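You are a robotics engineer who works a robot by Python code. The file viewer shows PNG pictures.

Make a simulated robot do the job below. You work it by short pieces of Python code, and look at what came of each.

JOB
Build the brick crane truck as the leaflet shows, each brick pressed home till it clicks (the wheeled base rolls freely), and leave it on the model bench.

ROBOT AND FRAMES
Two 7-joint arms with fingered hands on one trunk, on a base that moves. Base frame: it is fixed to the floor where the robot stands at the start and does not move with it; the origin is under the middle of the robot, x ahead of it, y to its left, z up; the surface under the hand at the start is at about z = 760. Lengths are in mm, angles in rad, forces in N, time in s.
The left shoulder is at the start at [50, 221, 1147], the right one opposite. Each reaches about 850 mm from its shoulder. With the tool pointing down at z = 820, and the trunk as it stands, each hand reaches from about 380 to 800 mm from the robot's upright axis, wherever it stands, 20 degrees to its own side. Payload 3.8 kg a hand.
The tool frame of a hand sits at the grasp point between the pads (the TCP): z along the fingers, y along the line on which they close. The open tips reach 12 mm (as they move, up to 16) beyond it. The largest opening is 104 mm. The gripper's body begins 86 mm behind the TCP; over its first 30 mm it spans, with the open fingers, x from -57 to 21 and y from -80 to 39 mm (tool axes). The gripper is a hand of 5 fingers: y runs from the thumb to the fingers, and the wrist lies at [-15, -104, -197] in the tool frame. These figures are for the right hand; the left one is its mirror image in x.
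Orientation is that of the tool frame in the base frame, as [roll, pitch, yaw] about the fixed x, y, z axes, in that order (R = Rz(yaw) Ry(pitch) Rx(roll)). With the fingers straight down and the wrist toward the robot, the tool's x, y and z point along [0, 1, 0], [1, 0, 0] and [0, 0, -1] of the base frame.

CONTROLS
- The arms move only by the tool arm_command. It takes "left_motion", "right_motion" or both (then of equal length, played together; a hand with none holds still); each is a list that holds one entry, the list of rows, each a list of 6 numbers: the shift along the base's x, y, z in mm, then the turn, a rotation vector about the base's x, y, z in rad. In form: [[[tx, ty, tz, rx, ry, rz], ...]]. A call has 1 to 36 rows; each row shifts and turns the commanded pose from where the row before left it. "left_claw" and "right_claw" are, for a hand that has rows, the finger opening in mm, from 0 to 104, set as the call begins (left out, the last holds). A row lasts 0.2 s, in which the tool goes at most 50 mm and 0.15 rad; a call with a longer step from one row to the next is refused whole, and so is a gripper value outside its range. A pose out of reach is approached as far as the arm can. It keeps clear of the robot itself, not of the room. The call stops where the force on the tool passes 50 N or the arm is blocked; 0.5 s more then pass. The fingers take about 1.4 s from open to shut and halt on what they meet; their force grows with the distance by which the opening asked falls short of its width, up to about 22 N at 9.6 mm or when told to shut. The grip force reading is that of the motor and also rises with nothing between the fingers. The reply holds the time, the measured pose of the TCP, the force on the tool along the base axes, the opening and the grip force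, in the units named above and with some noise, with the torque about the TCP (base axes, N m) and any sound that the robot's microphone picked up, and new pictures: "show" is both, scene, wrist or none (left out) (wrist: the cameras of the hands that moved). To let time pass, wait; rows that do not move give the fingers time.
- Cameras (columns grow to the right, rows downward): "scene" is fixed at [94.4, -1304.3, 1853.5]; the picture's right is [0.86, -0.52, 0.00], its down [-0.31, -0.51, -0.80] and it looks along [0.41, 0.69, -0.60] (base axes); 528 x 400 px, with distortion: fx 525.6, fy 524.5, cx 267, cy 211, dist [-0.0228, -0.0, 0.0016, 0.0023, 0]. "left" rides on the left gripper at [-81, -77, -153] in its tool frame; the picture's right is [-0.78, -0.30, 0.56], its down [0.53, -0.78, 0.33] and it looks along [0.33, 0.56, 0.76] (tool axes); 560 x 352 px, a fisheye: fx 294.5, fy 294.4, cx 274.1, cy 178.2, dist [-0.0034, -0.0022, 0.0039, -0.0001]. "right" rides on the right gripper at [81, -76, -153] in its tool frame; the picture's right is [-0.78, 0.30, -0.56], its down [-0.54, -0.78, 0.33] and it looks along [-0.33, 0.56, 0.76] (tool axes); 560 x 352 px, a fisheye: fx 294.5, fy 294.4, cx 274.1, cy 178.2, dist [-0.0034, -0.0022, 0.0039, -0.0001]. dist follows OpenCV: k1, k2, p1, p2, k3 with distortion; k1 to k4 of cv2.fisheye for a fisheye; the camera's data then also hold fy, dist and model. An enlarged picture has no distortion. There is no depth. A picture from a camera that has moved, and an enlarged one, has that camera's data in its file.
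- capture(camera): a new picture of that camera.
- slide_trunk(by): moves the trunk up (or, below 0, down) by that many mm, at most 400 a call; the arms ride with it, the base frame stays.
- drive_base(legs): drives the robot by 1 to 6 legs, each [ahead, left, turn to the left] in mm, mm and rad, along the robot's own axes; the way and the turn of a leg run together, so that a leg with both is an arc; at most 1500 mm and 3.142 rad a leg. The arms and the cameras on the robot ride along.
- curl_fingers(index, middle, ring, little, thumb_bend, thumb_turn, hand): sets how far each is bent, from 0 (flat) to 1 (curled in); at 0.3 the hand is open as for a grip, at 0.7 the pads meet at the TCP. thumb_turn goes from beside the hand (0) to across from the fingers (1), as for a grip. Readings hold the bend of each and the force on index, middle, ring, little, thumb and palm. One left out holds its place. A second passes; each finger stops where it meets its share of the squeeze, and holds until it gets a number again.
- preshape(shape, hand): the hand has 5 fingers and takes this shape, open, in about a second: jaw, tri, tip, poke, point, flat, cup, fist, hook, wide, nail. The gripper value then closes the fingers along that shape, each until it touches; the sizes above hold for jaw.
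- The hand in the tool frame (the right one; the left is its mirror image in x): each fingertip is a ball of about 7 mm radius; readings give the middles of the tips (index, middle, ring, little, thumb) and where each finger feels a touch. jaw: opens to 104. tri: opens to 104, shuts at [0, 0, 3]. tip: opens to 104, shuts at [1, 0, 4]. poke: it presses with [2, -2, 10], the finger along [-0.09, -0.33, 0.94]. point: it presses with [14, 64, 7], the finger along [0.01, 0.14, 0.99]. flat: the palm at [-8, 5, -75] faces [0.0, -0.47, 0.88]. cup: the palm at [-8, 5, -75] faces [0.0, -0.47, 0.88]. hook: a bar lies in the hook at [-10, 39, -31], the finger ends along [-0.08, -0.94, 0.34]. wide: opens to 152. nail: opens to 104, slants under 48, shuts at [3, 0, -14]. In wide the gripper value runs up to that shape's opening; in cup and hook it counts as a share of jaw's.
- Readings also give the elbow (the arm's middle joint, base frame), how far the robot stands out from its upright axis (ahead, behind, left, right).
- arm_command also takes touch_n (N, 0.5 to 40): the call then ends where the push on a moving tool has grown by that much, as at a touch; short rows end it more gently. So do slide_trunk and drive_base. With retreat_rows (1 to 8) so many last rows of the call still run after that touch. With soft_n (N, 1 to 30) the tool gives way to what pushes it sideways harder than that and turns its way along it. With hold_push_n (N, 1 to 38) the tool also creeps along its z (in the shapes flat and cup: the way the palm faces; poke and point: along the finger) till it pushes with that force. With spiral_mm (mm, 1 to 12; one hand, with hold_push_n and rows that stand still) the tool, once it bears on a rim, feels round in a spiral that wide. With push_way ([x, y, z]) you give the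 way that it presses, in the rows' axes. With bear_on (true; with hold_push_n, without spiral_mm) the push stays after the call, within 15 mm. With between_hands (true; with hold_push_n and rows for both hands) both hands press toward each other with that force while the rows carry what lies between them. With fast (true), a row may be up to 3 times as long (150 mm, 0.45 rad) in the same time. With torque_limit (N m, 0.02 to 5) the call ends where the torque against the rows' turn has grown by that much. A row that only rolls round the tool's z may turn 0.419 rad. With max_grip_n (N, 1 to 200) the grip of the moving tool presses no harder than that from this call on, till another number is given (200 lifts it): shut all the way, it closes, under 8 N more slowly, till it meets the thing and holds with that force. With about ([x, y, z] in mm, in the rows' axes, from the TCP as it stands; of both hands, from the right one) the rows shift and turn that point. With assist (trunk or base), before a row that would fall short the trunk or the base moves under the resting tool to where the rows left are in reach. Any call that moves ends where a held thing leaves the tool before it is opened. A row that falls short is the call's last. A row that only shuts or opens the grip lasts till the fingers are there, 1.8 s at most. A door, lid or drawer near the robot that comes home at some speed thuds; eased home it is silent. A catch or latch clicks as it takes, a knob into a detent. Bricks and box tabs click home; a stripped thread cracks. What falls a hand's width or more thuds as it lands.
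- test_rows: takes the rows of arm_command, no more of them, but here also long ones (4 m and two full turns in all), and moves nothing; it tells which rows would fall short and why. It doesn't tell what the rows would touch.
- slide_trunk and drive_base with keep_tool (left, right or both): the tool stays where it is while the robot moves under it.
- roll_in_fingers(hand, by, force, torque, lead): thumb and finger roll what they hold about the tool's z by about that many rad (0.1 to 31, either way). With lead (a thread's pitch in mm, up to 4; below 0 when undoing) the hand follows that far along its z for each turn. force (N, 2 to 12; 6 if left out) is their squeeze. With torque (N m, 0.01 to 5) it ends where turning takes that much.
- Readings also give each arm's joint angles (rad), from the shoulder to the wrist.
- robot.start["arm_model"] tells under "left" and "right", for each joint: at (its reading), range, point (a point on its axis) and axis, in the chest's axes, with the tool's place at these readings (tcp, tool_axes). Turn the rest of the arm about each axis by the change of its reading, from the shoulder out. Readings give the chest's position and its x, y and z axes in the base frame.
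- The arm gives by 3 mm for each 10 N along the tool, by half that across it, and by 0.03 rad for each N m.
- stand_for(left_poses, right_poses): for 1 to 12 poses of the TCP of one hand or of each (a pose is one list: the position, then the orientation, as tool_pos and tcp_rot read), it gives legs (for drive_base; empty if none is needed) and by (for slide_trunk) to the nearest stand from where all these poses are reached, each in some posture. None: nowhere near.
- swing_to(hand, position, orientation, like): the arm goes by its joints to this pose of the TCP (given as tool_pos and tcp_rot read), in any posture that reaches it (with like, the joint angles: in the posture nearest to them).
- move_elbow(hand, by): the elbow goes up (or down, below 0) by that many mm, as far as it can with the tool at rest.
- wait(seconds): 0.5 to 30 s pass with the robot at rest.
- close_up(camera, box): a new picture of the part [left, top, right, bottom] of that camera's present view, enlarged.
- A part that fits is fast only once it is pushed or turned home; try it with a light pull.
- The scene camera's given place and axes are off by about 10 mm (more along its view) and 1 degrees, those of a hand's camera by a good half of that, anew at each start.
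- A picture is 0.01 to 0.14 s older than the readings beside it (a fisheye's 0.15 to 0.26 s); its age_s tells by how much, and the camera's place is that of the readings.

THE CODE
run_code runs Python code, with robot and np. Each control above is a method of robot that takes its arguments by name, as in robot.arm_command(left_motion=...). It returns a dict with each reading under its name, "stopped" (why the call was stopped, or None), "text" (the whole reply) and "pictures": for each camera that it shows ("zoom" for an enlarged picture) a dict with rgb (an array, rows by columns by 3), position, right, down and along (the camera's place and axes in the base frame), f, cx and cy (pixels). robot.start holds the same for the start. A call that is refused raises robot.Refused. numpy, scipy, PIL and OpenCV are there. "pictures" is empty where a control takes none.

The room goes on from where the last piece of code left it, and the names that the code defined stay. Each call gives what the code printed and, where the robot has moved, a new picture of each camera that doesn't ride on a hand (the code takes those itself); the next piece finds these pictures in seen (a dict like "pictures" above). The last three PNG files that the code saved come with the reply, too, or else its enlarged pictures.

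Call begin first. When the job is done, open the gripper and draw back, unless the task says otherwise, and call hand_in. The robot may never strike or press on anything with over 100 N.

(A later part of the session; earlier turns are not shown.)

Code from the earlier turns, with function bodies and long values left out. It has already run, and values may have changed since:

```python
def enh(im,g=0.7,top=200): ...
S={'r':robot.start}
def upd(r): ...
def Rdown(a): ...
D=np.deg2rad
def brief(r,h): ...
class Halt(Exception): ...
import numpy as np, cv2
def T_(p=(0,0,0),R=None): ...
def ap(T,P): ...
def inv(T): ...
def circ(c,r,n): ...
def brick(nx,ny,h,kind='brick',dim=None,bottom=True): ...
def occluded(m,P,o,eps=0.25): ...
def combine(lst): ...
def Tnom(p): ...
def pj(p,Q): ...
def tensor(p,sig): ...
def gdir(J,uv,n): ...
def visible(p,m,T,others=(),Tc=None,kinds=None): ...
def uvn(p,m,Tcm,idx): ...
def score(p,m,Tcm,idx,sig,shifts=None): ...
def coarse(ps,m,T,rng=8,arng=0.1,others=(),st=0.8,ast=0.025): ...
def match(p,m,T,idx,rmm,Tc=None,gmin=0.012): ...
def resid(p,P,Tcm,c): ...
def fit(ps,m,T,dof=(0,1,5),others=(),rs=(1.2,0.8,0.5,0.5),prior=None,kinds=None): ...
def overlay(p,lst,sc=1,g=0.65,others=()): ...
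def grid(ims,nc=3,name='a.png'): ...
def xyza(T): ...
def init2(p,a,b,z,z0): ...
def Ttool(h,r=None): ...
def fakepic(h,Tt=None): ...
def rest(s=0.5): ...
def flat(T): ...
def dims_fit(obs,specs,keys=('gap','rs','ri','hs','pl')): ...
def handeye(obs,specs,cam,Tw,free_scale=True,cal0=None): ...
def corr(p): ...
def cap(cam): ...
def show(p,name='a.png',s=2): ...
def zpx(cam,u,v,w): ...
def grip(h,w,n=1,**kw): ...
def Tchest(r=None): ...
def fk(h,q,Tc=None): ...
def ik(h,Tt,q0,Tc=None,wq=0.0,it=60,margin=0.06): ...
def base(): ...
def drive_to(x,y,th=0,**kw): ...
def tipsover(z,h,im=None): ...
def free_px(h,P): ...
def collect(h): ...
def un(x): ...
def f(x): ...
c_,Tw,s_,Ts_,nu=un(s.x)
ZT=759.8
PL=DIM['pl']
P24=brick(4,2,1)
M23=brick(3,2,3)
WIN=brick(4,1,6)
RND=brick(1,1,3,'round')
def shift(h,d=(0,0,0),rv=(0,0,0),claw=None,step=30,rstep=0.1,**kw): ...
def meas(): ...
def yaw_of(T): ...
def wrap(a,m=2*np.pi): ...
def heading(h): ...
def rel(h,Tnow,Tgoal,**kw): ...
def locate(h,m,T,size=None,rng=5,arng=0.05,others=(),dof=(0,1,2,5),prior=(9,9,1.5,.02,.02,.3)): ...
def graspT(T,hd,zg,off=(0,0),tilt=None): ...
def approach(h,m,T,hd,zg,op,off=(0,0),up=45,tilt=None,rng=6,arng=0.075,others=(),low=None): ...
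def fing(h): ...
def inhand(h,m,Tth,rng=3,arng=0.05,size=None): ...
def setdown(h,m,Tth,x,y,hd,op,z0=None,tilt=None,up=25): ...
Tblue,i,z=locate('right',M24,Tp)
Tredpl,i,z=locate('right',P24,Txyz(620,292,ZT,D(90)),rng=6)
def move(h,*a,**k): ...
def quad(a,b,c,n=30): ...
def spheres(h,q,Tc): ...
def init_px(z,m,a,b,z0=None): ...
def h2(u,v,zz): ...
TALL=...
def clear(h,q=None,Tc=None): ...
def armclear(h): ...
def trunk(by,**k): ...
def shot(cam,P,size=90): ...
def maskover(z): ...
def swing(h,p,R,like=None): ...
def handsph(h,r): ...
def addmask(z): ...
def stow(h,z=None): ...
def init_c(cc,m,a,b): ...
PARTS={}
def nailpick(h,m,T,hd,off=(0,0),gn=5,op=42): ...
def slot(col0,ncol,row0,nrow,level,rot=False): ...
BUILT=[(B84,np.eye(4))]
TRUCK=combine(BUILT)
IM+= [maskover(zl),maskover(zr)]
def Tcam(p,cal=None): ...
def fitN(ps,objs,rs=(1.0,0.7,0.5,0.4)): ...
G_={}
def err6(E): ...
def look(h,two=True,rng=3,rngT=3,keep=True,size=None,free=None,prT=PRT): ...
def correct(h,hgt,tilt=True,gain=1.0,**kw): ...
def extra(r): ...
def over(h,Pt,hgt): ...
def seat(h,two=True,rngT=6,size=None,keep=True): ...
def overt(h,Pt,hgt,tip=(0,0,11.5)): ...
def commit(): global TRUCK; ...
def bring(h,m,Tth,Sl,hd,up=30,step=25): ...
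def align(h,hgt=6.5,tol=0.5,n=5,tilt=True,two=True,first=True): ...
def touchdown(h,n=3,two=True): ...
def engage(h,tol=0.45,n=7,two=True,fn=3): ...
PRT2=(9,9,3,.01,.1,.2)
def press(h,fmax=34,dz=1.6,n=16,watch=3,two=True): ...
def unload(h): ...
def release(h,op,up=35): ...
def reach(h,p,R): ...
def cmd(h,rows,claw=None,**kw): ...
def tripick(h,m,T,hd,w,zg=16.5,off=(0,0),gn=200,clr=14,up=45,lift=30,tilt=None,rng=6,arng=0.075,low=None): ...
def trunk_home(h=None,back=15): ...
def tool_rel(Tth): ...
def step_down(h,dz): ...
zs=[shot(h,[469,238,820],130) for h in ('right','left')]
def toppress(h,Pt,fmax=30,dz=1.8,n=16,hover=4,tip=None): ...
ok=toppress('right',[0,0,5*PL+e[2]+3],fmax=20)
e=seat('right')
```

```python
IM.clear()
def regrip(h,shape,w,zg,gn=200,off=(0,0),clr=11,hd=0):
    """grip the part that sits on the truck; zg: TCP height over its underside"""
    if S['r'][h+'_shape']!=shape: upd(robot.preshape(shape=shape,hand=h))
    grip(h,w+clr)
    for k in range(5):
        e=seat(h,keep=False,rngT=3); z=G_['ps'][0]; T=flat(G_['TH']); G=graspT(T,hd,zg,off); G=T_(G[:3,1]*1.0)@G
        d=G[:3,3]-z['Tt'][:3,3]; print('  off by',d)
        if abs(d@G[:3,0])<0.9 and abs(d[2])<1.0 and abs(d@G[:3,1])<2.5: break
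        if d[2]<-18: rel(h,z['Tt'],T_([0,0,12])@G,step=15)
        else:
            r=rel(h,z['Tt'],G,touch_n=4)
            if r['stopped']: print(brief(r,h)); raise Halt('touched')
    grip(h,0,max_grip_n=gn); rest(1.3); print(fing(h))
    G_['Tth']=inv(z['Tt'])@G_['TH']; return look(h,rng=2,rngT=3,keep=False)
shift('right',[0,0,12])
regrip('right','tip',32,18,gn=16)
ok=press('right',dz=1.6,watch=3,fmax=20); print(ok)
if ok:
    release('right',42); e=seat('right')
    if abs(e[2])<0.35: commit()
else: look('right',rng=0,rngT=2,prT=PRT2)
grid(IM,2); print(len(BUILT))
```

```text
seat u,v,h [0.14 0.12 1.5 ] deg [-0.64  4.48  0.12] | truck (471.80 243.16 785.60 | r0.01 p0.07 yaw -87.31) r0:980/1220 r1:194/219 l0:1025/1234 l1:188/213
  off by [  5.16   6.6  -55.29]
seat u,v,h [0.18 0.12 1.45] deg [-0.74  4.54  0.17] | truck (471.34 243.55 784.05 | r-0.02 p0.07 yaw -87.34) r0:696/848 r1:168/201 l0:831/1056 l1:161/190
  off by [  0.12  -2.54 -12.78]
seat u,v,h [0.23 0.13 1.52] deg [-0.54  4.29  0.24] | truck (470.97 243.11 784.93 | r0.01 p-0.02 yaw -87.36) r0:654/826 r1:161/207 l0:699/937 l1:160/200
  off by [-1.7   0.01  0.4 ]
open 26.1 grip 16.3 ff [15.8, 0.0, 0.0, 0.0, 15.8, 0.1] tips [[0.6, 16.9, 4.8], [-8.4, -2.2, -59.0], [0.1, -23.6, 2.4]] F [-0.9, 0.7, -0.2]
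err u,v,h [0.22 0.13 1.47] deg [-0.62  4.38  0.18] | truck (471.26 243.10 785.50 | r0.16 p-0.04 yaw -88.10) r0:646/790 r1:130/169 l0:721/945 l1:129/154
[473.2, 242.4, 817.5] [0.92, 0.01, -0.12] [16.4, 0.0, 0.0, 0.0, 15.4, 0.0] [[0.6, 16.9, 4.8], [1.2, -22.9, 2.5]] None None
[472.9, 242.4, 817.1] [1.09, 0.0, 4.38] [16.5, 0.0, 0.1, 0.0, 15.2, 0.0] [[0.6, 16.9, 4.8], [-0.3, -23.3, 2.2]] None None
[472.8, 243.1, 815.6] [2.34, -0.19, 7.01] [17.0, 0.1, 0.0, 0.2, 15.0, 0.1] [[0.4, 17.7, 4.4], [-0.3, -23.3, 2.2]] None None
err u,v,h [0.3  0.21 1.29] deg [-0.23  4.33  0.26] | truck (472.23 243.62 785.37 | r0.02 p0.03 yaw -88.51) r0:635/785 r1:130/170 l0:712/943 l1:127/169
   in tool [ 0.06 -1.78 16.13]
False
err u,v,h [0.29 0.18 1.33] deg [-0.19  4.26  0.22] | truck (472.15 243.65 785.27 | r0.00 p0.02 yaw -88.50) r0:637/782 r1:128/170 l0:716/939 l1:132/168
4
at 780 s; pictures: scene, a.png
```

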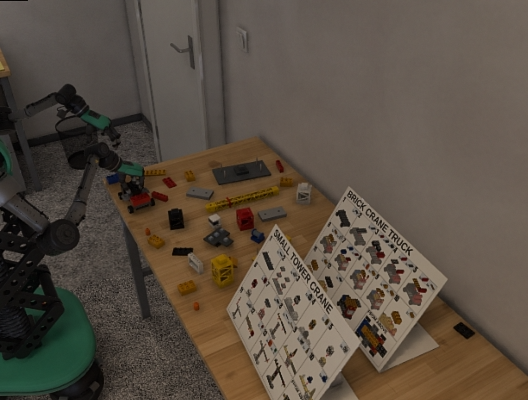

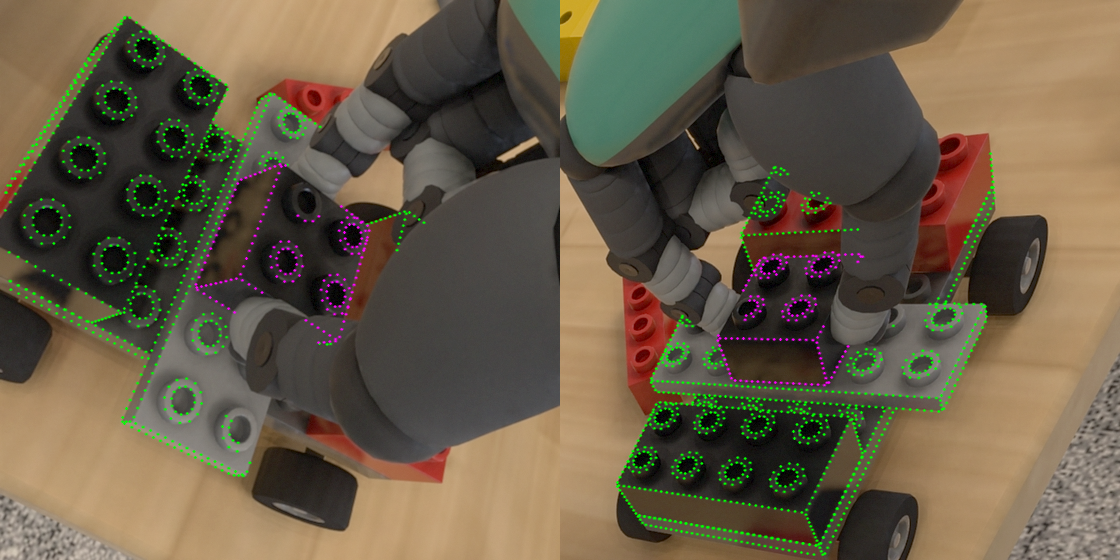

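```python
IM.clear()
def press(h,fmax=34,dz=1.6,n=16,watch=3,two=True,tmax=6):
    for k in range(n):
        r=step_down(h,dz)
        if 'click' in str(r.get('heard')): return True
        if r['stopped']: raise Halt(r['stopped'])
        if r[h+'_mean force'][2]>fmax: return False
        if watch and k%watch==watch-1:
            e=look(h,two=two,rng=0,rngT=2,keep=False,prT=PRT2); print('   in tool',G_['Tth'][:3,3])
            if abs(e[3])>tmax or abs(e[4])>tmax or G_['TTraw'][2,2]<np.cos(D(2.5)): return False
    return False
ok=press('right',dz=1.6,watch=2,fmax=20); print(ok)
if ok:
    release('right',42); e=seat('right')
    if abs(e[2])<0.35: commit()
else: look('right',rng=0,rngT=2,prT=PRT2)
grid(IM,2); print(len(BUILT))
```

```text
[473.4, 243.6, 816.3] [1.17, 0.11, 8.35] [16.3, 0.1, 0.0, 0.0, 15.5, 0.0] [[-0.6, 16.7, 4.7], [-0.3, -23.3, 2.2]] None None
[472.3, 243.8, 815.6] [2.52, 0.08, 10.06] [18.1, 0.0, 0.0, 0.1, 14.9, 0.0] [[1.4, 17.9, 4.2], [0.1, -22.5, 1.7]] None None
err u,v,h [0.32 0.24 0.31] deg [0.03 1.37 0.69] | truck (471.40 244.11 784.58 | r-0.04 p-0.02 yaw -88.42) r0:630/779 r1:134/169 l0:705/924 l1:129/162
   in tool [-0.16 -1.24 15.99]
[472.3, 243.8, 815.5] [1.56, -0.08, 12.08] [18.9, 0.1, 0.1, 0.0, 15.9, 0.1] [[1.4, 17.9, 4.2], [-0.7, -22.9, 3.6]] None None
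[472.8, 242.6, 814.3] [-0.34, -0.08, 14.64] [19.3, 0.0, 0.0, 0.0, 17.8, 0.0] [[1.4, 17.9, 4.2], [-0.7, -22.9, 3.6]] None None
err u,v,h [0.3  0.23 0.16] deg [0.19 1.04 0.68] | truck (470.54 242.10 785.13 | r0.00 p-0.04 yaw -88.47) r0:627/785 r1:135/172 l0:699/914 l1:138/174
   in tool [-0.11 -1.57 15.97]
[472.9, 242.9, 814.3] [-0.42, 0.2, 18.07] [18.9, 0.0, 0.0, 0.0, 22.6, 0.0] [[1.4, 17.9, 4.2], [0.6, -23.1, 2.8]] None None
[472.9, 242.5, 814.2] [0.17, -0.03, 21.16] [20.3, 0.0, 0.0, 0.1, 25.1, 0.0] [[1.4, 17.9, 4.2], [0.6, -23.1, 2.8]] None None
False
err u,v,h [0.28 0.24 0.14] deg [0.33 0.85 0.66] | truck (471.19 243.40 786.05 | r0.01 p-0.08 yaw -88.50) r0:621/781 r1:134/171 l0:694/935 l1:139/173
4
at 788 s; pictures: scene, a.png
```

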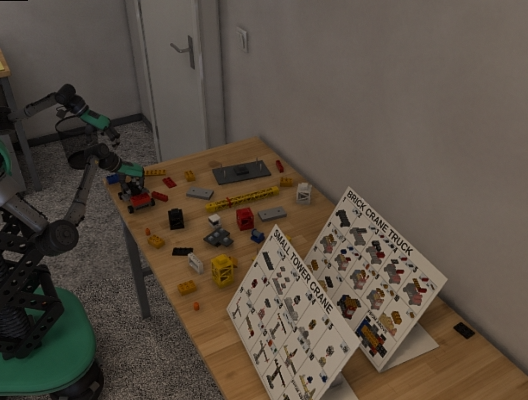

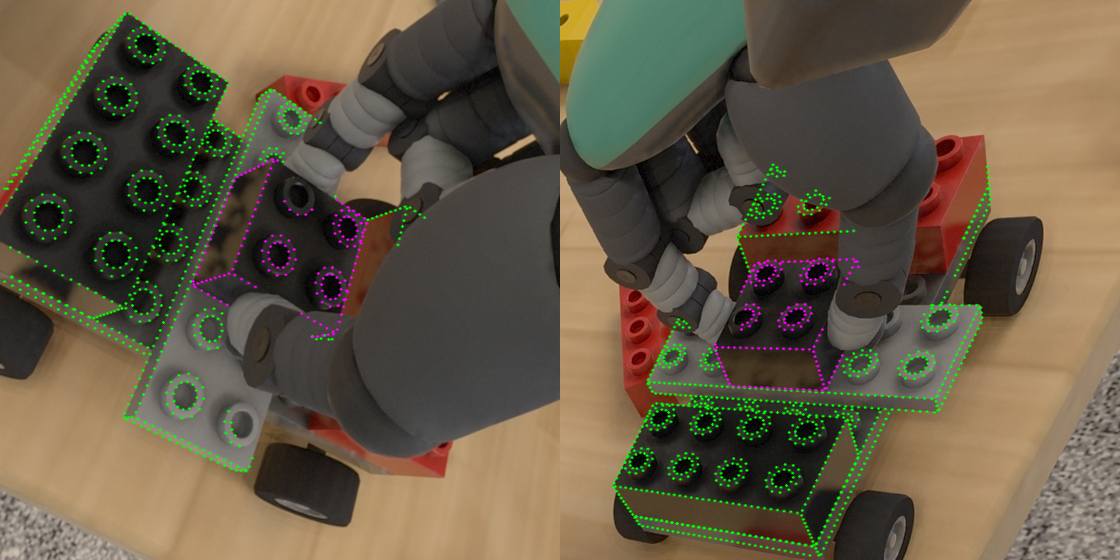

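```python
IM.clear()
HEARD=[]
_upd=upd
def upd(r):
    if r.get('heard'): HEARD.append((r.get('clock'),r['heard']))
    d=_upd(r)
    if 'left_tool_pos' in r and 'heard' not in r: S['r'].pop('heard',None)
    return d
unload('right'); grip('right',43); shift('right',[0,0,4])
print(HEARD)
if not HEARD:
    regrip('right','tip',32,20.5,gn=16,off=(2.5,0),hd=D(1.5))
    ok=press('right',dz=1.8,watch=3,fmax=18); print(ok)
release('right',42); e=seat('right'); print(HEARD)
if HEARD and abs(e[2])<0.35: commit()
grid(IM,2); print(len(BUILT))
```

```text
[]
seat u,v,h [ 0.36  0.28 -0.  ] deg [0.34 0.39 0.65] | truck (470.29 243.92 784.33 | r-0.05 p-0.04 yaw -88.42) r0:664/843 r1:172/212 l0:705/927 l1:172/203
  off by [-0.52  3.63  1.31]
seat u,v,h [ 0.38  0.33 -0.02] deg [0.45 0.41 0.65] | truck (469.65 242.84 785.96 | r-0.03 p-0.04 yaw -88.35) r0:637/819 r1:164/211 l0:691/891 l1:165/202
  off by [-0.22 -0.28  0.46]
open 26.3 grip 15.8 ff [15.5, 0.1, 0.1, 0.1, 15.5, 0.0] tips [[1.0, 18.0, 3.4], [-7.6, -2.9, -57.8], [0.5, -21.8, 2.6]] F [-0.1, 0.4, -0.4]
err u,v,h [0.34 0.22 0.04] deg [0.3  0.37 0.48] | truck (469.98 243.02 786.17 | r-0.04 p0.16 yaw -87.82) r0:641/790 r1:136/168 l0:708/938 l1:131/158
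[474.2, 245.5, 817.9] [-0.38, 0.25, -0.05] [15.5, 0.0, 0.0, 0.0, 15.8, 0.0] [[1.0, 18.0, 3.4], [0.5, -21.8, 2.6]] None None
[472.5, 245.3, 818.2] [1.21, 0.19, 3.29] [16.9, 0.0, 0.1, 0.0, 15.9, 0.0] [[1.0, 18.0, 3.4], [0.5, -21.8, 2.6]] None None
  NOTE ['heard: click']
[472.6, 245.5, 818.0] [0.08, 0.02, 6.33] [16.4, 0.0, 0.0, 0.0, 16.4, 0.1] [[1.0, 18.0, 3.4], [0.5, -21.8, 2.6]] click None
True
seat u,v,h [0.3  0.15 0.06] deg [0.21 0.23 0.32] | truck (470.59 243.27 784.49 | r-0.07 p-0.07 yaw -87.81) r0:866/1041 r1:173/187 l0:922/1146 l1:176/202
[(801.8, 'click')]
5
at 808 s; pictures: scene, a.png
```

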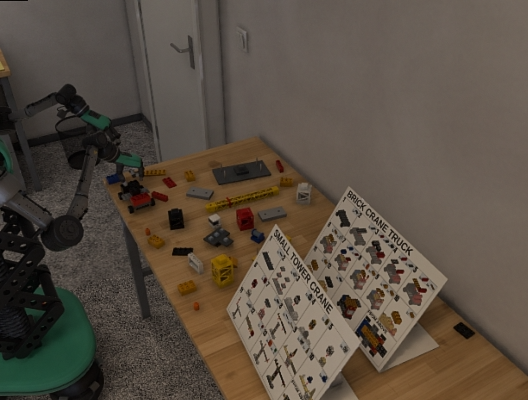

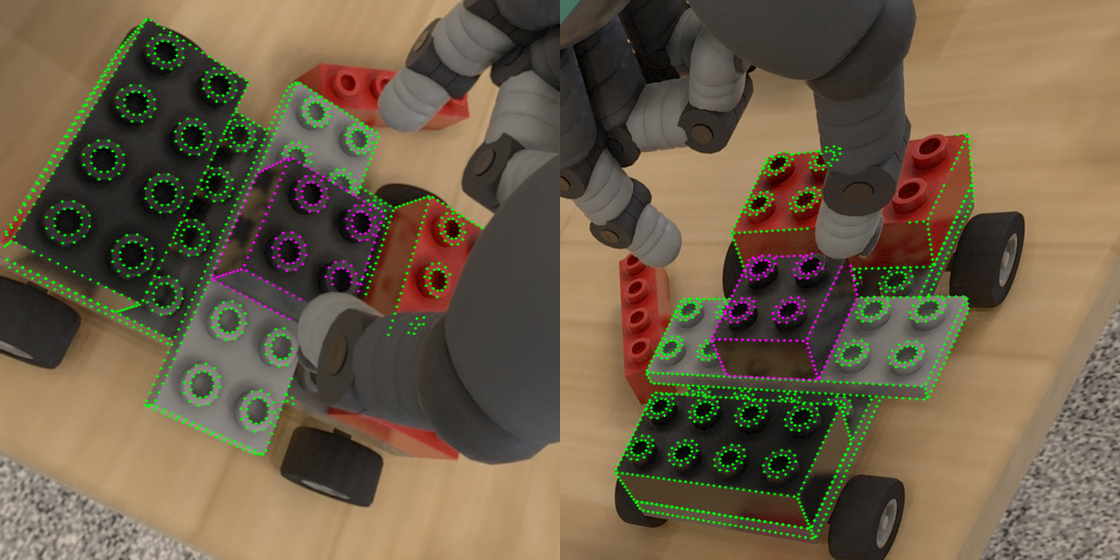

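```python
IM.clear(); TALL[-1]=(470,243,75,822)
shift('right',[0,-20,80]); move('right',[450,50,980],Rdown(0),quiet=True); stow('right')
move('left',[480,420,930],Rdown(D(-70)),quiet=True); upd(robot.preshape(shape='nail',hand='left')); grip('left',42)
drive_to(0,-70); print(clear('left'),clear('right'))
move('left',[505,-85,900],Rdown(D(-110))); print(clear('left'),S['r']['left_joint angles'],S['r']['left_elbow'])
rest(); c=cap('left'); show(c,'b.png')
```

```text
stow right [0.028, 0.925, 0.801, 2.208, 1.164, -1.777, 0.129] [26.7, -157.3, 984.5]
drive [4.2, -65.3, 0.017] None [576.0, 391.0, 455.0, 535.0]
{'leaf': (426, 'hand'), 'wall': (503, 'hand'), 'tall': (101, 'hand'), 'bench': (179, 'elbow')} {'leaf': (203, 'hand'), 'wall': (625, 'hand'), 'tall': (300, 'hand'), 'bench': (311, 'elbow')}
[left] t=823.8 p=[505.2 -87.1 899.8] rpy=[-3.141, 0.001, -0.354] F=[0.2, 0.9, -0.7] open=42.3 grip=0.0
{'leaf': (282, 'hand'), 'wall': (465, 'wrist'), 'tall': (125, 'hand'), 'bench': (160, 'elbow')} [1.127, 0.206, -0.794, 1.319, 1.405, -1.653, -1.075] [304.2, 196.5, 1002.1]
at 824 s; pictures: scene, b.png
```

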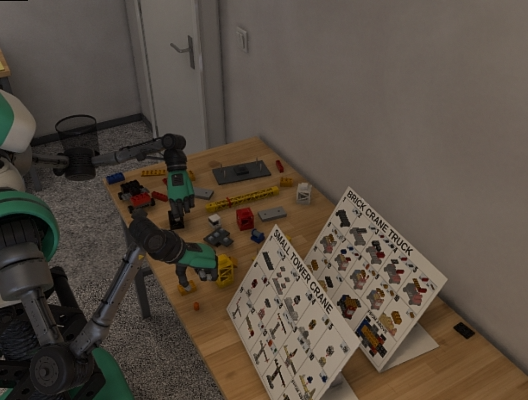

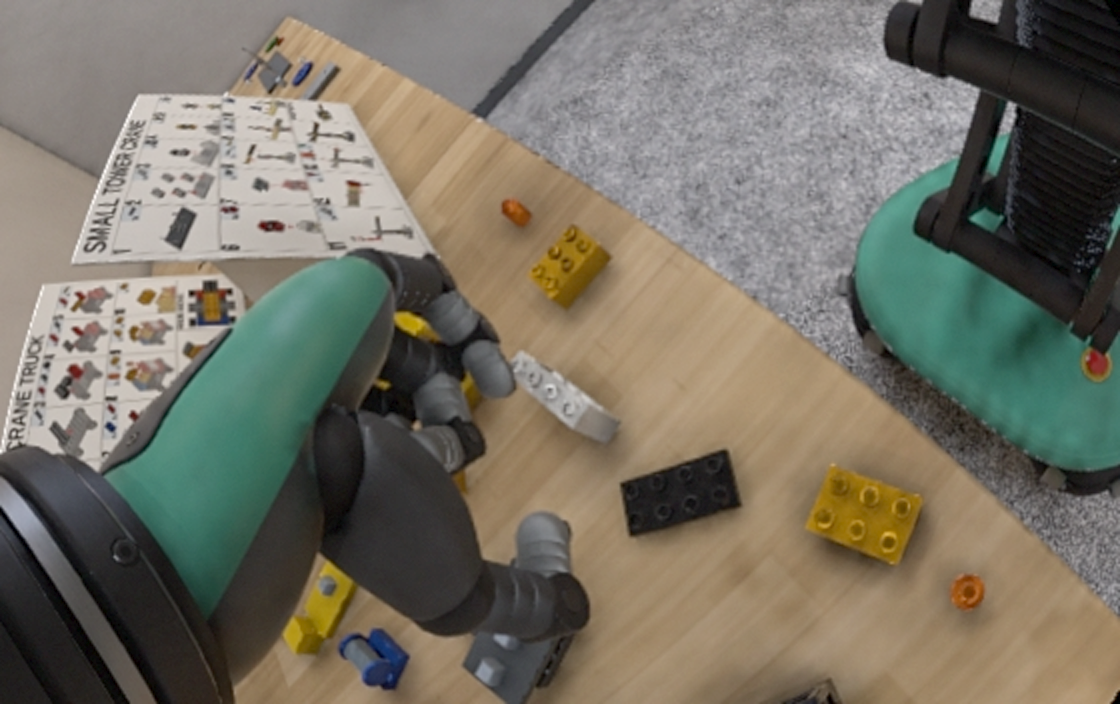

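```python
IM.clear(); cc=corr(c)
for k,m,a,b in [('win',WIN,(260,183),(285,205)),('yelC',M23,(290,119),(274,139)),('orA',RND,(483,296),(483,297)),('orB',RND,(253,103),(253,104))]:
    T,i,z=locate('left',m,init_c(cc,m,a,b),rng=7,arng=0.15 if m is not RND else 0,dof=(0,1,2,5) if m is not RND else (0,1,2),size=None if m is not RND else 60); PARTS[k]=T; print(k,xyza(T),i['inl'],i['nvis']); IM.append(overlay(z,[(m,T)]))
PARTS['yelA']=Tw['yelA']; PARTS['yel26']=Tw['yel26']; PARTS['blue']=Tblue; PARTS['redpl']=Tredpl
Gp=graspT(Tw['blkpl'],D(-122),-5.5)
wp=ap(PARTS['win'],np.array([[x,y,z_] for x in np.linspace(-32,32,17) for y in(-8,8) for z_ in (0,20,42)]))
sp=handsph('left',S['r']); C=ap(Gp,sp[:,:3]); print('finger clearance to window',min(np.linalg.norm(wp-c_,axis=1).min()-r_ for c_,r_ in zip(C,sp[:,3])))
grid(IM,2)
```

```text
win (507.24 -185.84 758.69 | r0.00 p0.00 yaw 96.33) 226 253
yelC (444.95 -258.76 757.73 | r0.00 p0.00 yaw -2.46) 224 257
orA (439.06 46.23 758.67 | r0.00 p0.00 yaw 44.82) 55 65
orB (437.60 -336.51 759.60 | r0.00 p0.00 yaw 52.25) 49 61
finger clearance to window 4.633613069762784
at 824 s; pictures: a.png
```

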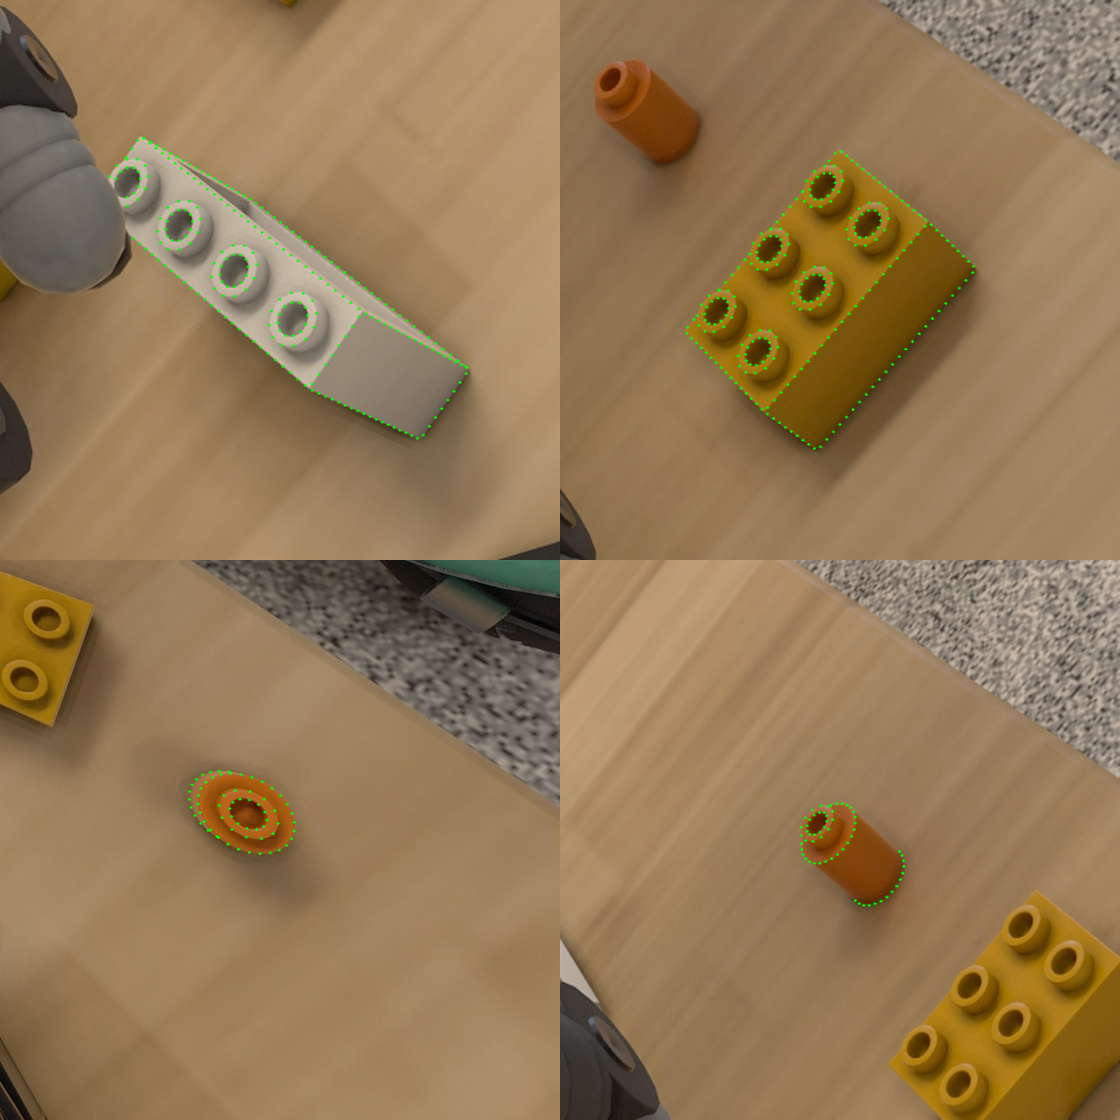

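```python
IM.clear()
def fclear(h,G,pts):
    sp=handsph(h,S['r']); C=ap(G,sp[:,:3]); return min(np.linalg.norm(pts-c_,axis=1).min()-r_ for c_,r_ in zip(C,sp[:,3]))
def boxpts(m,T):
    lo=m['P'].min(0);hi=m['P'].max(0); g=[np.linspace(lo[i],hi[i],int((hi[i]-lo[i])/4)+2) for i in range(3)]
    return ap(T,np.stack(np.meshgrid(*g),-1).reshape(-1,3))
Gp=graspT(Tw['blkpl'],D(58),-5.5); print(fclear('left',Gp,wp),fclear('left',Gp,boxpts(M23,PARTS['yelA'])))
drive_to(-20,-220); print(clear('right'))
move('left',[502,-95,900],Rdown(D(-30)),quiet=True); move('left',[502,-95,880],Rdown(D(58))); print(clear('left'),S['r']['left_joint angles'],S['r']['left_elbow'],reach('left',Gp[:3,3],Gp[:3,:3]))
if fclear('left',Gp,wp)>10:
    Tth=nailpick('left',P24,Tw['blkpl'],D(58))
grid(IM,3)
```

```text
10.881504782341267 24.956095432050667
drive [-23.1, -226.9, 0.007] None [611.0, 384.0, 362.0, 534.0]
{'leaf': (209, 'hand'), 'wall': (656, 'hand'), 'tall': (418, 'hand'), 'bench': (338, 'elbow')}
[left] t=833.5 p=[503.3 -96.3 882. ] rpy=[-3.141, 0.003, 2.58] F=[0.3, 0.5, -0.5] open=42.6 grip=0.1
{'leaf': (218, 'hand'), 'wall': (517, 'hand'), 'tall': (99, 'hand'), 'bench': (195, 'wrist')} [1.347, 0.51, -1.332, 1.747, 0.688, -2.012, 2.025] [282.1, 112.7, 1052.9] every row is in reach
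seen (502.55 -94.64 758.25 | r0.00 p0.00 yaw -31.84) 254 292
seen (502.00 -95.68 759.07 | r0.00 p0.00 yaw -31.84) 235 267
to go [  0.47  -1.45 -13.07]
off by [ 0.21  0.86 -3.58]
open 26.9 grip 5.3 ff [7.3, 0.0, 0.1, 0.0, 6.1, 0.0] tips [[-2.8, 19.7, -14.5], [8.9, -1.8, -57.3], [-1.5, -22.2, -15.7]] F [-0.1, 0.6, 3.0] [[-2.0, 14.7, -9.9], None, None, None, [0.1, -15.4, -10.0]]
open 26.5 grip 4.6 ff [5.1, 0.0, 0.1, 0.1, 5.1, 0.0] tips [[-2.0, 20.2, -13.7], [8.9, -1.8, -57.3], [-1.5, -22.2, -15.7]] F [0.1, -0.9, -0.3] [[-0.3, 15.0, -9.6], None, None, None, [-0.5, -16.0, -8.9]]
held (501.11 -97.98 781.50 | r-0.64 p4.22 yaw -31.96) | in tool [ 1.43 -0.35 -5.13] 189 233 [0.124, 0.133, 0.204, 0.004, 0.004, 0.002]
at 846 s; pictures: scene, a.png
```

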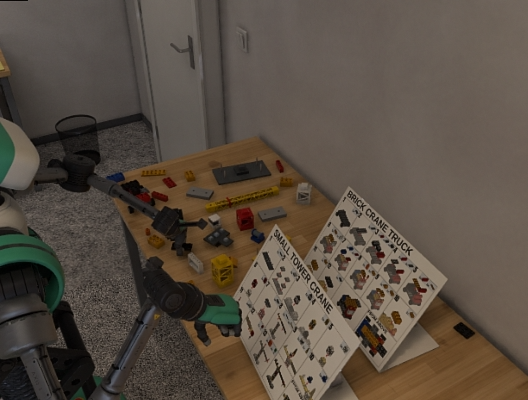

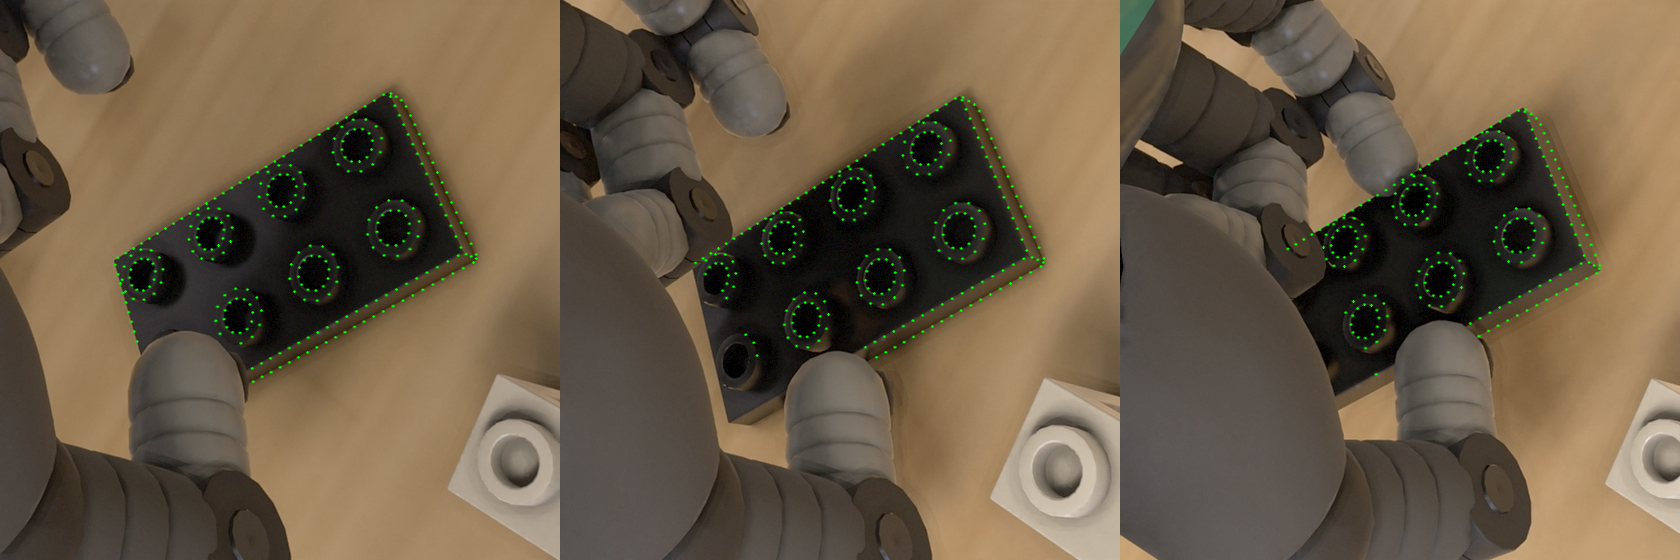

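```python
IM.clear()
shift('left',[0,0,85],step=15)
move('left',[470,-60,865],Rdown(D(-15)),step=20,rstep=0.1,quiet=True); move('left',[450,-60,865],Rdown(D(-90)),step=20,rstep=0.1)
drive_to(-30,-227+330); 
rest(); Tth=inhand('left',P24,Tth,rng=3)
drive_to(-30,240)
rest(); Tth=inhand('left',P24,Tth,rng=3)
bring('left',P24,Tth,slot(0,2,0,4,3,True),D(-90),step=15)
move('right',[430,60,920],Rdown(D(35)))
IM.clear()
e=align('left',hgt=8.5,tilt=False); print(fing('left'))
grid(IM,2)
```

```text
[left] t=854.5 p=[451.5 -58.4 864.9] rpy=[3.142, -0.009, -0.002] F=[0.0, -0.6, -0.1] open=26.6 grip=5.5
drive [-27.4, 103.0, 0.006] None [536.0, 382.0, 528.0, 533.0]
held (445.95 274.76 869.68 | r0.72 p9.39 yaw -178.62) | in tool [ 1.42 -0.7  -5.09] 209 232 [0.092, 0.124, 0.191, 0.004, 0.004, 0.002]
drive [-29.6, 241.4, 0.011] None [536.0, 384.0, 528.0, 532.0]
held (441.33 413.63 869.44 | r0.36 p9.70 yaw -178.23) | in tool [ 1.56 -0.56 -4.92] 212 232 [0.069, 0.122, 0.198, 0.004, 0.004, 0.002]
{'leaf': (648, 'hand'), 'wall': (540, 'wrist'), 'tall': (36, 'hand'), 'bench': (150, 'wrist')} [1.424, 0.684, -1.501, 1.574, 1.812, -0.981, -0.843]
[right] t=866.8 p=[431.8  62.2 917.4] rpy=[-3.137, -0.002, 2.177] F=[0.2, 0.5, 0.6] open=42.6 grip=0.1
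err u,v,h [-1.37 -0.61 30.73] deg [12.03 -1.01 -0.82] | truck (470.56 242.25 785.06 | r0.02 p0.09 yaw -87.84) l0:552/724 l1:195/224 r0:851/1122 r1:162/204
err u,v,h [-0.43 -0.44 12.74] deg [12.09 -1.   -0.18] | truck (471.43 242.02 785.87 | r0.05 p0.11 yaw -87.87) l0:466/647 l1:195/225 r0:733/973 r1:178/206
err u,v,h [-0.6   0.1   9.38] deg [10.52 -1.02 -0.07] | truck (470.86 242.23 785.15 | r0.01 p0.08 yaw -87.85) l0:431/641 l1:196/224 r0:717/956 r1:172/204
err u,v,h [-0.6   0.11  8.93] deg [ 9.74 -1.05 -0.  ] | truck (471.76 242.65 785.33 | r-0.03 p0.09 yaw -87.98) l0:454/651 l1:195/224 r0:703/949 r1:169/201
err u,v,h [-0.62  0.19  8.61] deg [ 9.05 -1.05  0.03] | truck (471.65 242.60 785.52 | r-0.02 p0.08 yaw -87.99) l0:444/647 l1:198/224 r0:698/949 r1:172/201
err u,v,h [-0.54 -0.09  9.27] deg [10.63 -1.11 -0.  ] | truck (470.67 241.48 785.36 | r-0.02 p0.11 yaw -87.98) l0:458/637 l1:200/225 r0:705/945 r1:175/211
open 26.1 grip 5.3 ff [5.6, 0.1, 0.1, 0.0, 5.9, 0.0] tips [[-2.6, 19.2, -14.2], [8.9, -1.8, -57.3], [-2.8, -22.1, -13.4]] F [0.4, 0.1, 0.4]
at 873 s; pictures: scene, a.png
```

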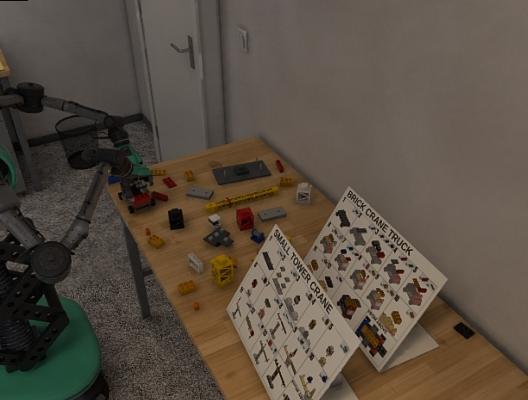

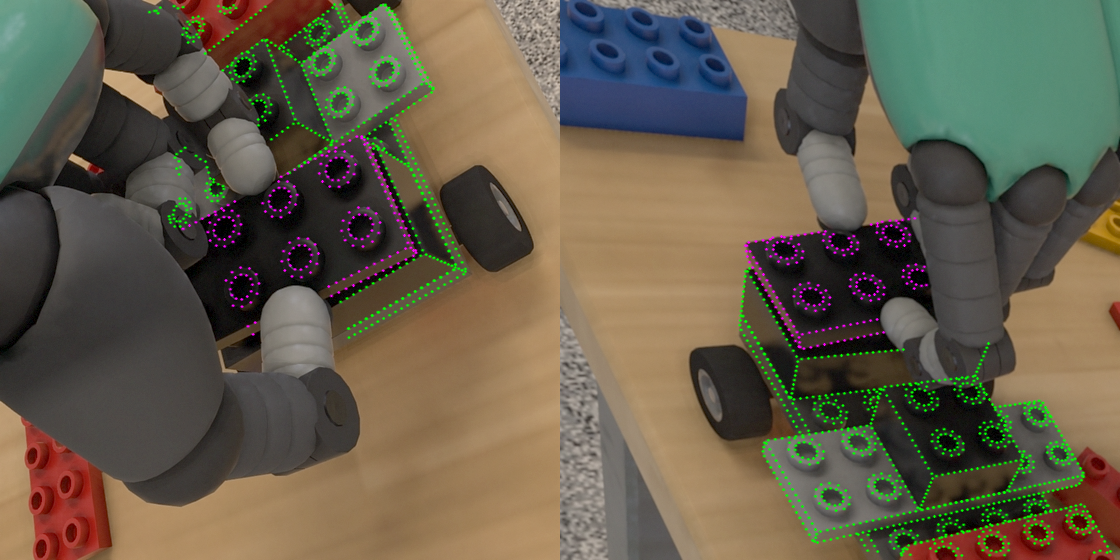

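```python
IM.clear()
correct('left',13,tilt=True)
e=align('left',hgt=7,tilt=True,first=False); IM.clear()
touchdown('left',n=2.5); print(engage('left',fn=2.5)); print(fing('left'))
IM.clear()
for p in G_['ps']: IM.append(overlay(p,[(TRUCK,G_['TTraw']),(G_['m'],G_['TH'])]))
grid(IM,2)
```

```text
err u,v,h [ 1.42 -0.13 12.24] deg [2.05 0.12 0.06] | truck (471.23 241.75 786.01 | r-0.05 p0.12 yaw -87.96) l0:436/626 l1:200/224 r0:720/964 r1:177/221
err u,v,h [0.19 0.61 7.23] deg [ 0.63  2.07 -0.25] | truck (471.21 241.04 785.06 | r-0.08 p0.16 yaw -87.91) l0:439/657 l1:197/222 r0:676/933 r1:185/233
err u,v,h [-0.3   0.47  7.33] deg [0.44 0.01 0.17] | truck (470.32 242.09 785.12 | r-0.13 p0.13 yaw -87.89) l0:471/674 l1:197/223 r0:705/935 r1:170/236
[left] t=878.0 p=[467.7 287.9 810.5] rpy=[3.119, 0.23, 0.026] F=[-1.4, 0.0, 1.2] open=26.7 grip=5.1 STOP:stopped in row 7 (le None
err u,v,h [0.19 1.44 4.03] deg [-0.25  0.06  0.05] | truck (469.54 242.43 785.93 | r-0.09 p0.14 yaw -87.93) l0:461/668 l1:194/224 r0:686/928 r1:179/229
[-0.42, 0.25, 0.76]
err u,v,h [3.68 0.41 0.79] deg [-0.57 -4.14 -0.22] | truck (469.54 242.47 785.17 | r-0.04 p0.18 yaw -88.01) l0:464/656 l1:101/226 r0:702/930 r1:41/210
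  F [-0.18, 0.16, 0.77] None
err u,v,h [-0.88  0.33  2.34] deg [ 0.15 -0.81  0.02] | truck (469.80 245.80 785.56 | r-0.05 p0.16 yaw -87.80) l0:223/677 l1:194/227 r0:708/966 r1:174/239
  F [1.45, -0.27, 0.92] None
err u,v,h [ 0.   -0.01  3.27] deg [-0.14  0.21 -0.04] | truck (470.23 245.73 785.24 | r-0.03 p0.11 yaw -87.20) l0:427/637 l1:200/229 r0:706/945 r1:186/234
  F [-0.01, 0.08, 0.98] None
True
open 26.6 grip 5.3 ff [5.7, 0.1, 0.0, 0.0, 5.5, 0.1] tips [[-1.7, 19.6, -13.7], [8.9, -1.8, -57.3], [-2.7, -22.6, -14.7]] F [-0.6, 0.2, 1.8]
at 889 s; pictures: scene, a.png
```

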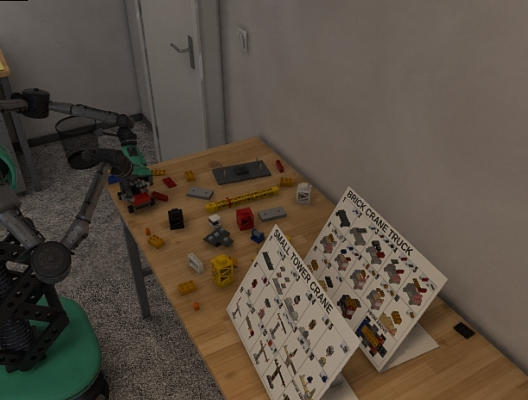

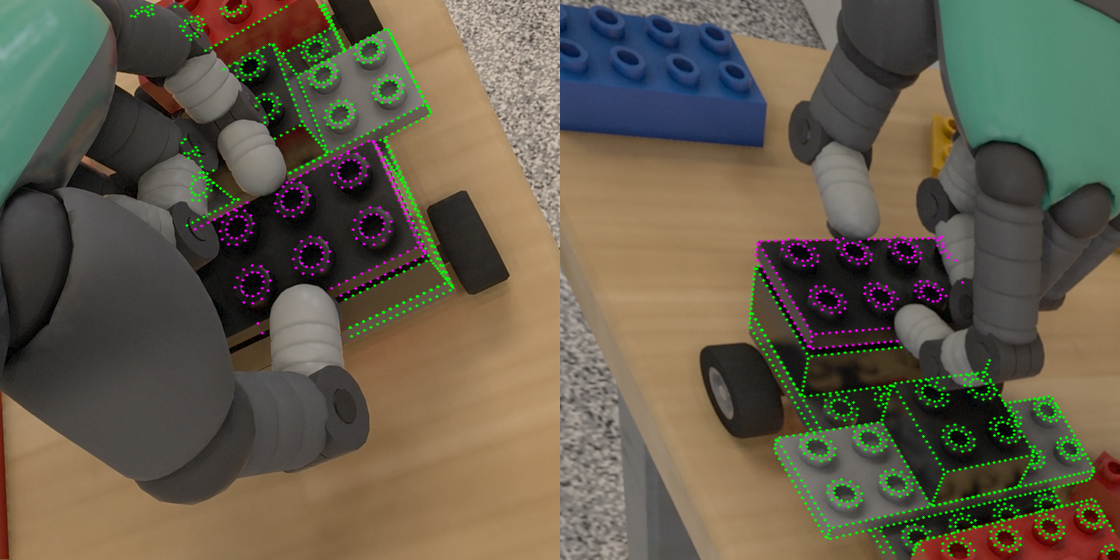

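```python
IM.clear()
import re
_look=look
def look(h,two=True,rng=3,rngT=3,**k):
    import io,contextlib
    sv={a:(b.copy() if hasattr(b,'copy') and not isinstance(b,(dict,list)) else b) for a,b in G_.items()}; n0=len(IM)
    for tr in range(2):
        f=io.StringIO()
        with contextlib.redirect_stdout(f): e=_look(h,two=two,rng=rng,rngT=rngT,**k)
        s=f.getvalue(); q=[(int(a),int(b)) for a,b in re.findall(r':(\d+)/(\d+)',s)]
        if all(a>=0.5*b for a,b in q if b>40): print(s,end=''); return e
        print('poor:',s,end='')
        if tr==0: G_.update(sv); del IM[n0:]; rng=4.5; rngT=6
    IM.clear()
    for p in G_['ps']: IM.append(overlay(p,[(TRUCK,G_['TTraw']),(G_['m'],G_['TH'])]))
    grid(IM,2); G_.update(sv); raise Halt('poor fit')
r=cmd('left',[[0,0,-0.6,0,0,0]]*5,touch_n=3); print(brief(r,'left')[:120])
shift('left',[0,0,1.0]); grip('left',36); shift('left',[0,0,35],step=8)
move('left',[470,294,ZT+32+25+50],Rdown(D(2)),quiet=True)
HEARD.clear()
regrip('left','tri',64,8.8,hd=D(2))
ok=press('left',dz=2.0,watch=3,fmax=30); print(ok)
if ok:
    release('left',76); e=seat('left')
    if abs(e[2])<0.35: commit()
else: look('left',rng=0,rngT=2,prT=PRT2)
grid(IM,2); print(len(BUILT),HEARD)
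```

```text
[left] t=891.1 p=[464.4 292.1 810.2] rpy=[3.118, 0.229, 0.025] F=[-0.7, 0.7, 1.9] open=26.6 grip=5.1 STOP:stopped in row
seat u,v,h [-0.15  0.05  3.  ] deg [-0.06  0.12 -0.01] | truck (470.38 246.62 785.30 | r-0.04 p0.23 yaw -87.87) l0:688/871 l1:306/335 r0:811/1022 r1:280/337
  off by [ -0.07   0.93 -42.63]
seat u,v,h [-0.21  0.07  2.93] deg [-0.06  0.05 -0.01] | truck (469.86 246.04 785.09 | r-0.06 p0.21 yaw -87.85) l0:649/806 l1:294/342 r0:790/1010 r1:268/326
  off by [  0.53   1.48 -12.57]
seat u,v,h [-0.24  0.12  2.88] deg [-0.01  0.04 -0.04] | truck (470.05 245.30 785.22 | r-0.07 p0.25 yaw -87.80) l0:666/833 l1:303/345 r0:788/998 r1:266/337
  off by [-0.49 -0.02 -0.08]
open 52.8 grip 22.2 ff [11.9, 10.0, 0.0, 0.0, 21.8, 0.1] tips [[-8.5, 35.5, 4.3], [8.2, 34.2, 4.4], [-0.1, -37.7, 2.7]] F [1.4, 0.1, 0.8]
err u,v,h [-0.3   0.17  2.77] deg [ 0.06  0.16 -0.08] | truck (470.22 245.02 785.17 | r-0.04 p0.26 yaw -88.03) l0:609/761 l1:276/319 r0:734/949 r1:216/292
[471.0, 295.7, 822.2] [0.88, -0.05, 2.18] [12.2, 10.6, 0.0, 0.0, 21.6, 0.0] [[-8.5, 35.5, 4.3], [-0.1, -37.7, 2.7]] None None
[470.7, 293.6, 820.6] [-0.22, -0.47, 5.78] [12.2, 10.3, 0.1, 0.0, 22.8, 0.1] [[-8.7, 34.0, 4.2], [-0.8, -37.8, 2.8]] None None
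[470.9, 292.7, 821.3] [-1.27, -0.19, 9.93] [11.8, 9.6, 0.0, 0.0, 22.6, 0.1] [[-8.7, 34.0, 4.2], [-0.8, -37.8, 2.8]] None None
err u,v,h [-0.27  0.13  2.66] deg [ 0.18 -0.29 -0.07] | truck (470.45 246.02 785.07 | r-0.10 p0.25 yaw -87.86) l0:601/745 l1:273/317 r0:729/933 r1:218/286
   in tool [-0.38 -1.6   7.31]
[470.6, 293.5, 820.6] [-1.26, -0.65, 12.44] [12.2, 9.7, 0.0, 0.0, 23.1, 0.0] [[-8.7, 34.0, 4.2], [-0.8, -37.8, 2.8]] None None
[471.2, 293.7, 819.2] [-1.14, 0.1, 13.69] [12.2, 9.9, 0.1, 0.0, 23.0, 0.1] [[-8.7, 34.0, 4.2], [-0.8, -37.8, 2.8]] None None
[470.9, 294.8, 818.7] [-0.34, -0.04, 14.72] [11.0, 10.2, 0.0, 0.0, 22.4, 0.1] [[-8.7, 34.0, 4.2], [-0.1, -38.2, 2.5]] None None
poor: err u,v,h [0.07 0.87 0.14] deg [ 2.69 -0.01 -1.22] | truck (470.75 245.68 785.51 | r-0.06 p0.25 yaw -87.66) l0:603/762 l1:97/303 r0:732/936 r1:75/272
err u,v,h [-0.25  0.11  2.44] deg [-0.05 -0.34 -0.03] | truck (470.78 245.69 785.46 | r-0.05 p0.26 yaw -87.67) l0:607/763 l1:275/318 r0:730/936 r1:219/290
   in tool [ 0.03 -1.78  4.82]
[470.5, 294.9, 813.6] [-0.18, -0.07, 12.47] [10.4, 9.5, 0.0, 0.1, 20.0, 0.1] [[-7.7, 32.3, 3.5], [1.1, -36.8, 3.1]] None None
[470.6, 294.8, 813.2] [-0.8, 0.38, 12.65] [10.5, 9.2, 0.0, 0.0, 20.4, 0.0] [[-7.7, 32.3, 3.5], [-0.3, -35.6, 2.9]] None None
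[471.3, 293.7, 814.5] [-1.65, -0.43, 14.58] [11.1, 9.2, 0.0, 0.2, 21.5, 0.0] [[-7.7, 32.3, 3.5], [-0.3, -35.6, 2.9]] None None
poor: err u,v,h [-0.98 -0.22 -2.38] deg [-1.09  5.81  0.37] | truck (471.12 245.69 784.97 | r-0.03 p0.26 yaw -87.77) l0:607/780 l1:93/277 r0:724/953 r1:76/263
err u,v,h [-0.27  0.18  2.41] deg [-0.05 -0.54 -0.13] | truck (471.14 245.69 784.92 | r-0.03 p0.25 yaw -87.80) l0:599/750 l1:266/305 r0:718/923 r1:226/281
   in tool [ 0.04 -1.26 -0.1 ]
[470.4, 293.5, 813.0] [-2.43, -0.44, 18.17] [10.4, 10.0, 0.0, 0.0, 22.1, 0.0] [[-7.7, 32.3, 3.5], [-0.3, -35.6, 2.9]] None None
[470.5, 293.4, 812.5] [-1.77, 0.07, 21.51] [10.3, 10.7, 0.0, 0.0, 21.8, 0.1] [[-7.7, 32.3, 3.5], [-0.3, -35.6, 2.9]] None None
[471.1, 293.8, 812.0] [-2.66, -0.4, 22.35] [10.0, 10.2, 0.1, 0.0, 22.7, 0.1] [[-7.7, 32.3, 3.5], [0.3, -36.8, 3.0]] None None
err u,v,h [-0.27  0.18  2.42] deg [-0.1  -0.55 -0.12] | truck (471.70 245.07 785.62 | r-0.07 p0.20 yaw -87.83) l0:589/737 l1:262/300 r0:708/914 r1:232/289
   in tool [-0.05 -1.82 -2.15]
[470.9, 292.9, 809.6] [-2.07, 0.16, 22.99] [10.3, 10.4, 0.1, 0.0, 22.6, 0.0] [[-7.7, 32.3, 3.5], [0.3, -36.8, 3.0]] None None
[470.8, 293.9, 807.7] [-0.33, -0.04, 23.73] [10.7, 11.0, 0.0, 0.0, 22.2, 0.0] [[-7.7, 32.3, 3.5], [0.3, -36.8, 3.0]] None None
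[471.3, 291.9, 805.3] [-0.8, 0.04, 23.65] [10.7, 10.9, 0.1, 0.0, 22.6, 0.0] [[-7.7, 32.3, 3.5], [0.3, -36.8, 3.0]] None None
poor: err u,v,h [-0.12  0.39 -4.85] deg [ 0.19 -2.74 -0.27] | truck (471.50 245.10 784.80 | r-0.15 p0.23 yaw -87.82) l0:552/762 l1:67/283 r0:688/953 r1:80/281
err u,v,h [-0.24  0.19  2.4 ] deg [-0.   -0.69 -0.17] | truck (471.51 245.10 784.83 | r-0.16 p0.22 yaw -87.83) l0:549/714 l1:247/286 r0:694/903 r1:235/293
   in tool [-0.11 -1.73 -8.18]
[471.0, 292.8, 798.4] [-1.64, -0.09, 19.05] [10.6, 10.6, 0.0, 0.0, 26.1, 0.0] [[-7.7, 32.3, 3.5], [0.3, -36.8, 3.0]] None None
False
poor: err u,v,h [-0.9  -0.01 -2.55] deg [-0.59  5.19  0.13] | truck (471.37 246.27 785.15 | r-0.14 p0.22 yaw -87.75) l0:578/749 l1:73/245 r0:702/954 r1:74/270
err u,v,h [-0.3   0.25  2.32] deg [ 0.01 -0.65 -0.21] | truck (471.50 246.30 785.11 | r-0.13 p0.24 yaw -87.76) l0:568/706 l1:228/267 r0:692/912 r1:220/285
5 []
at 927 s; pictures: scene, a.png
```

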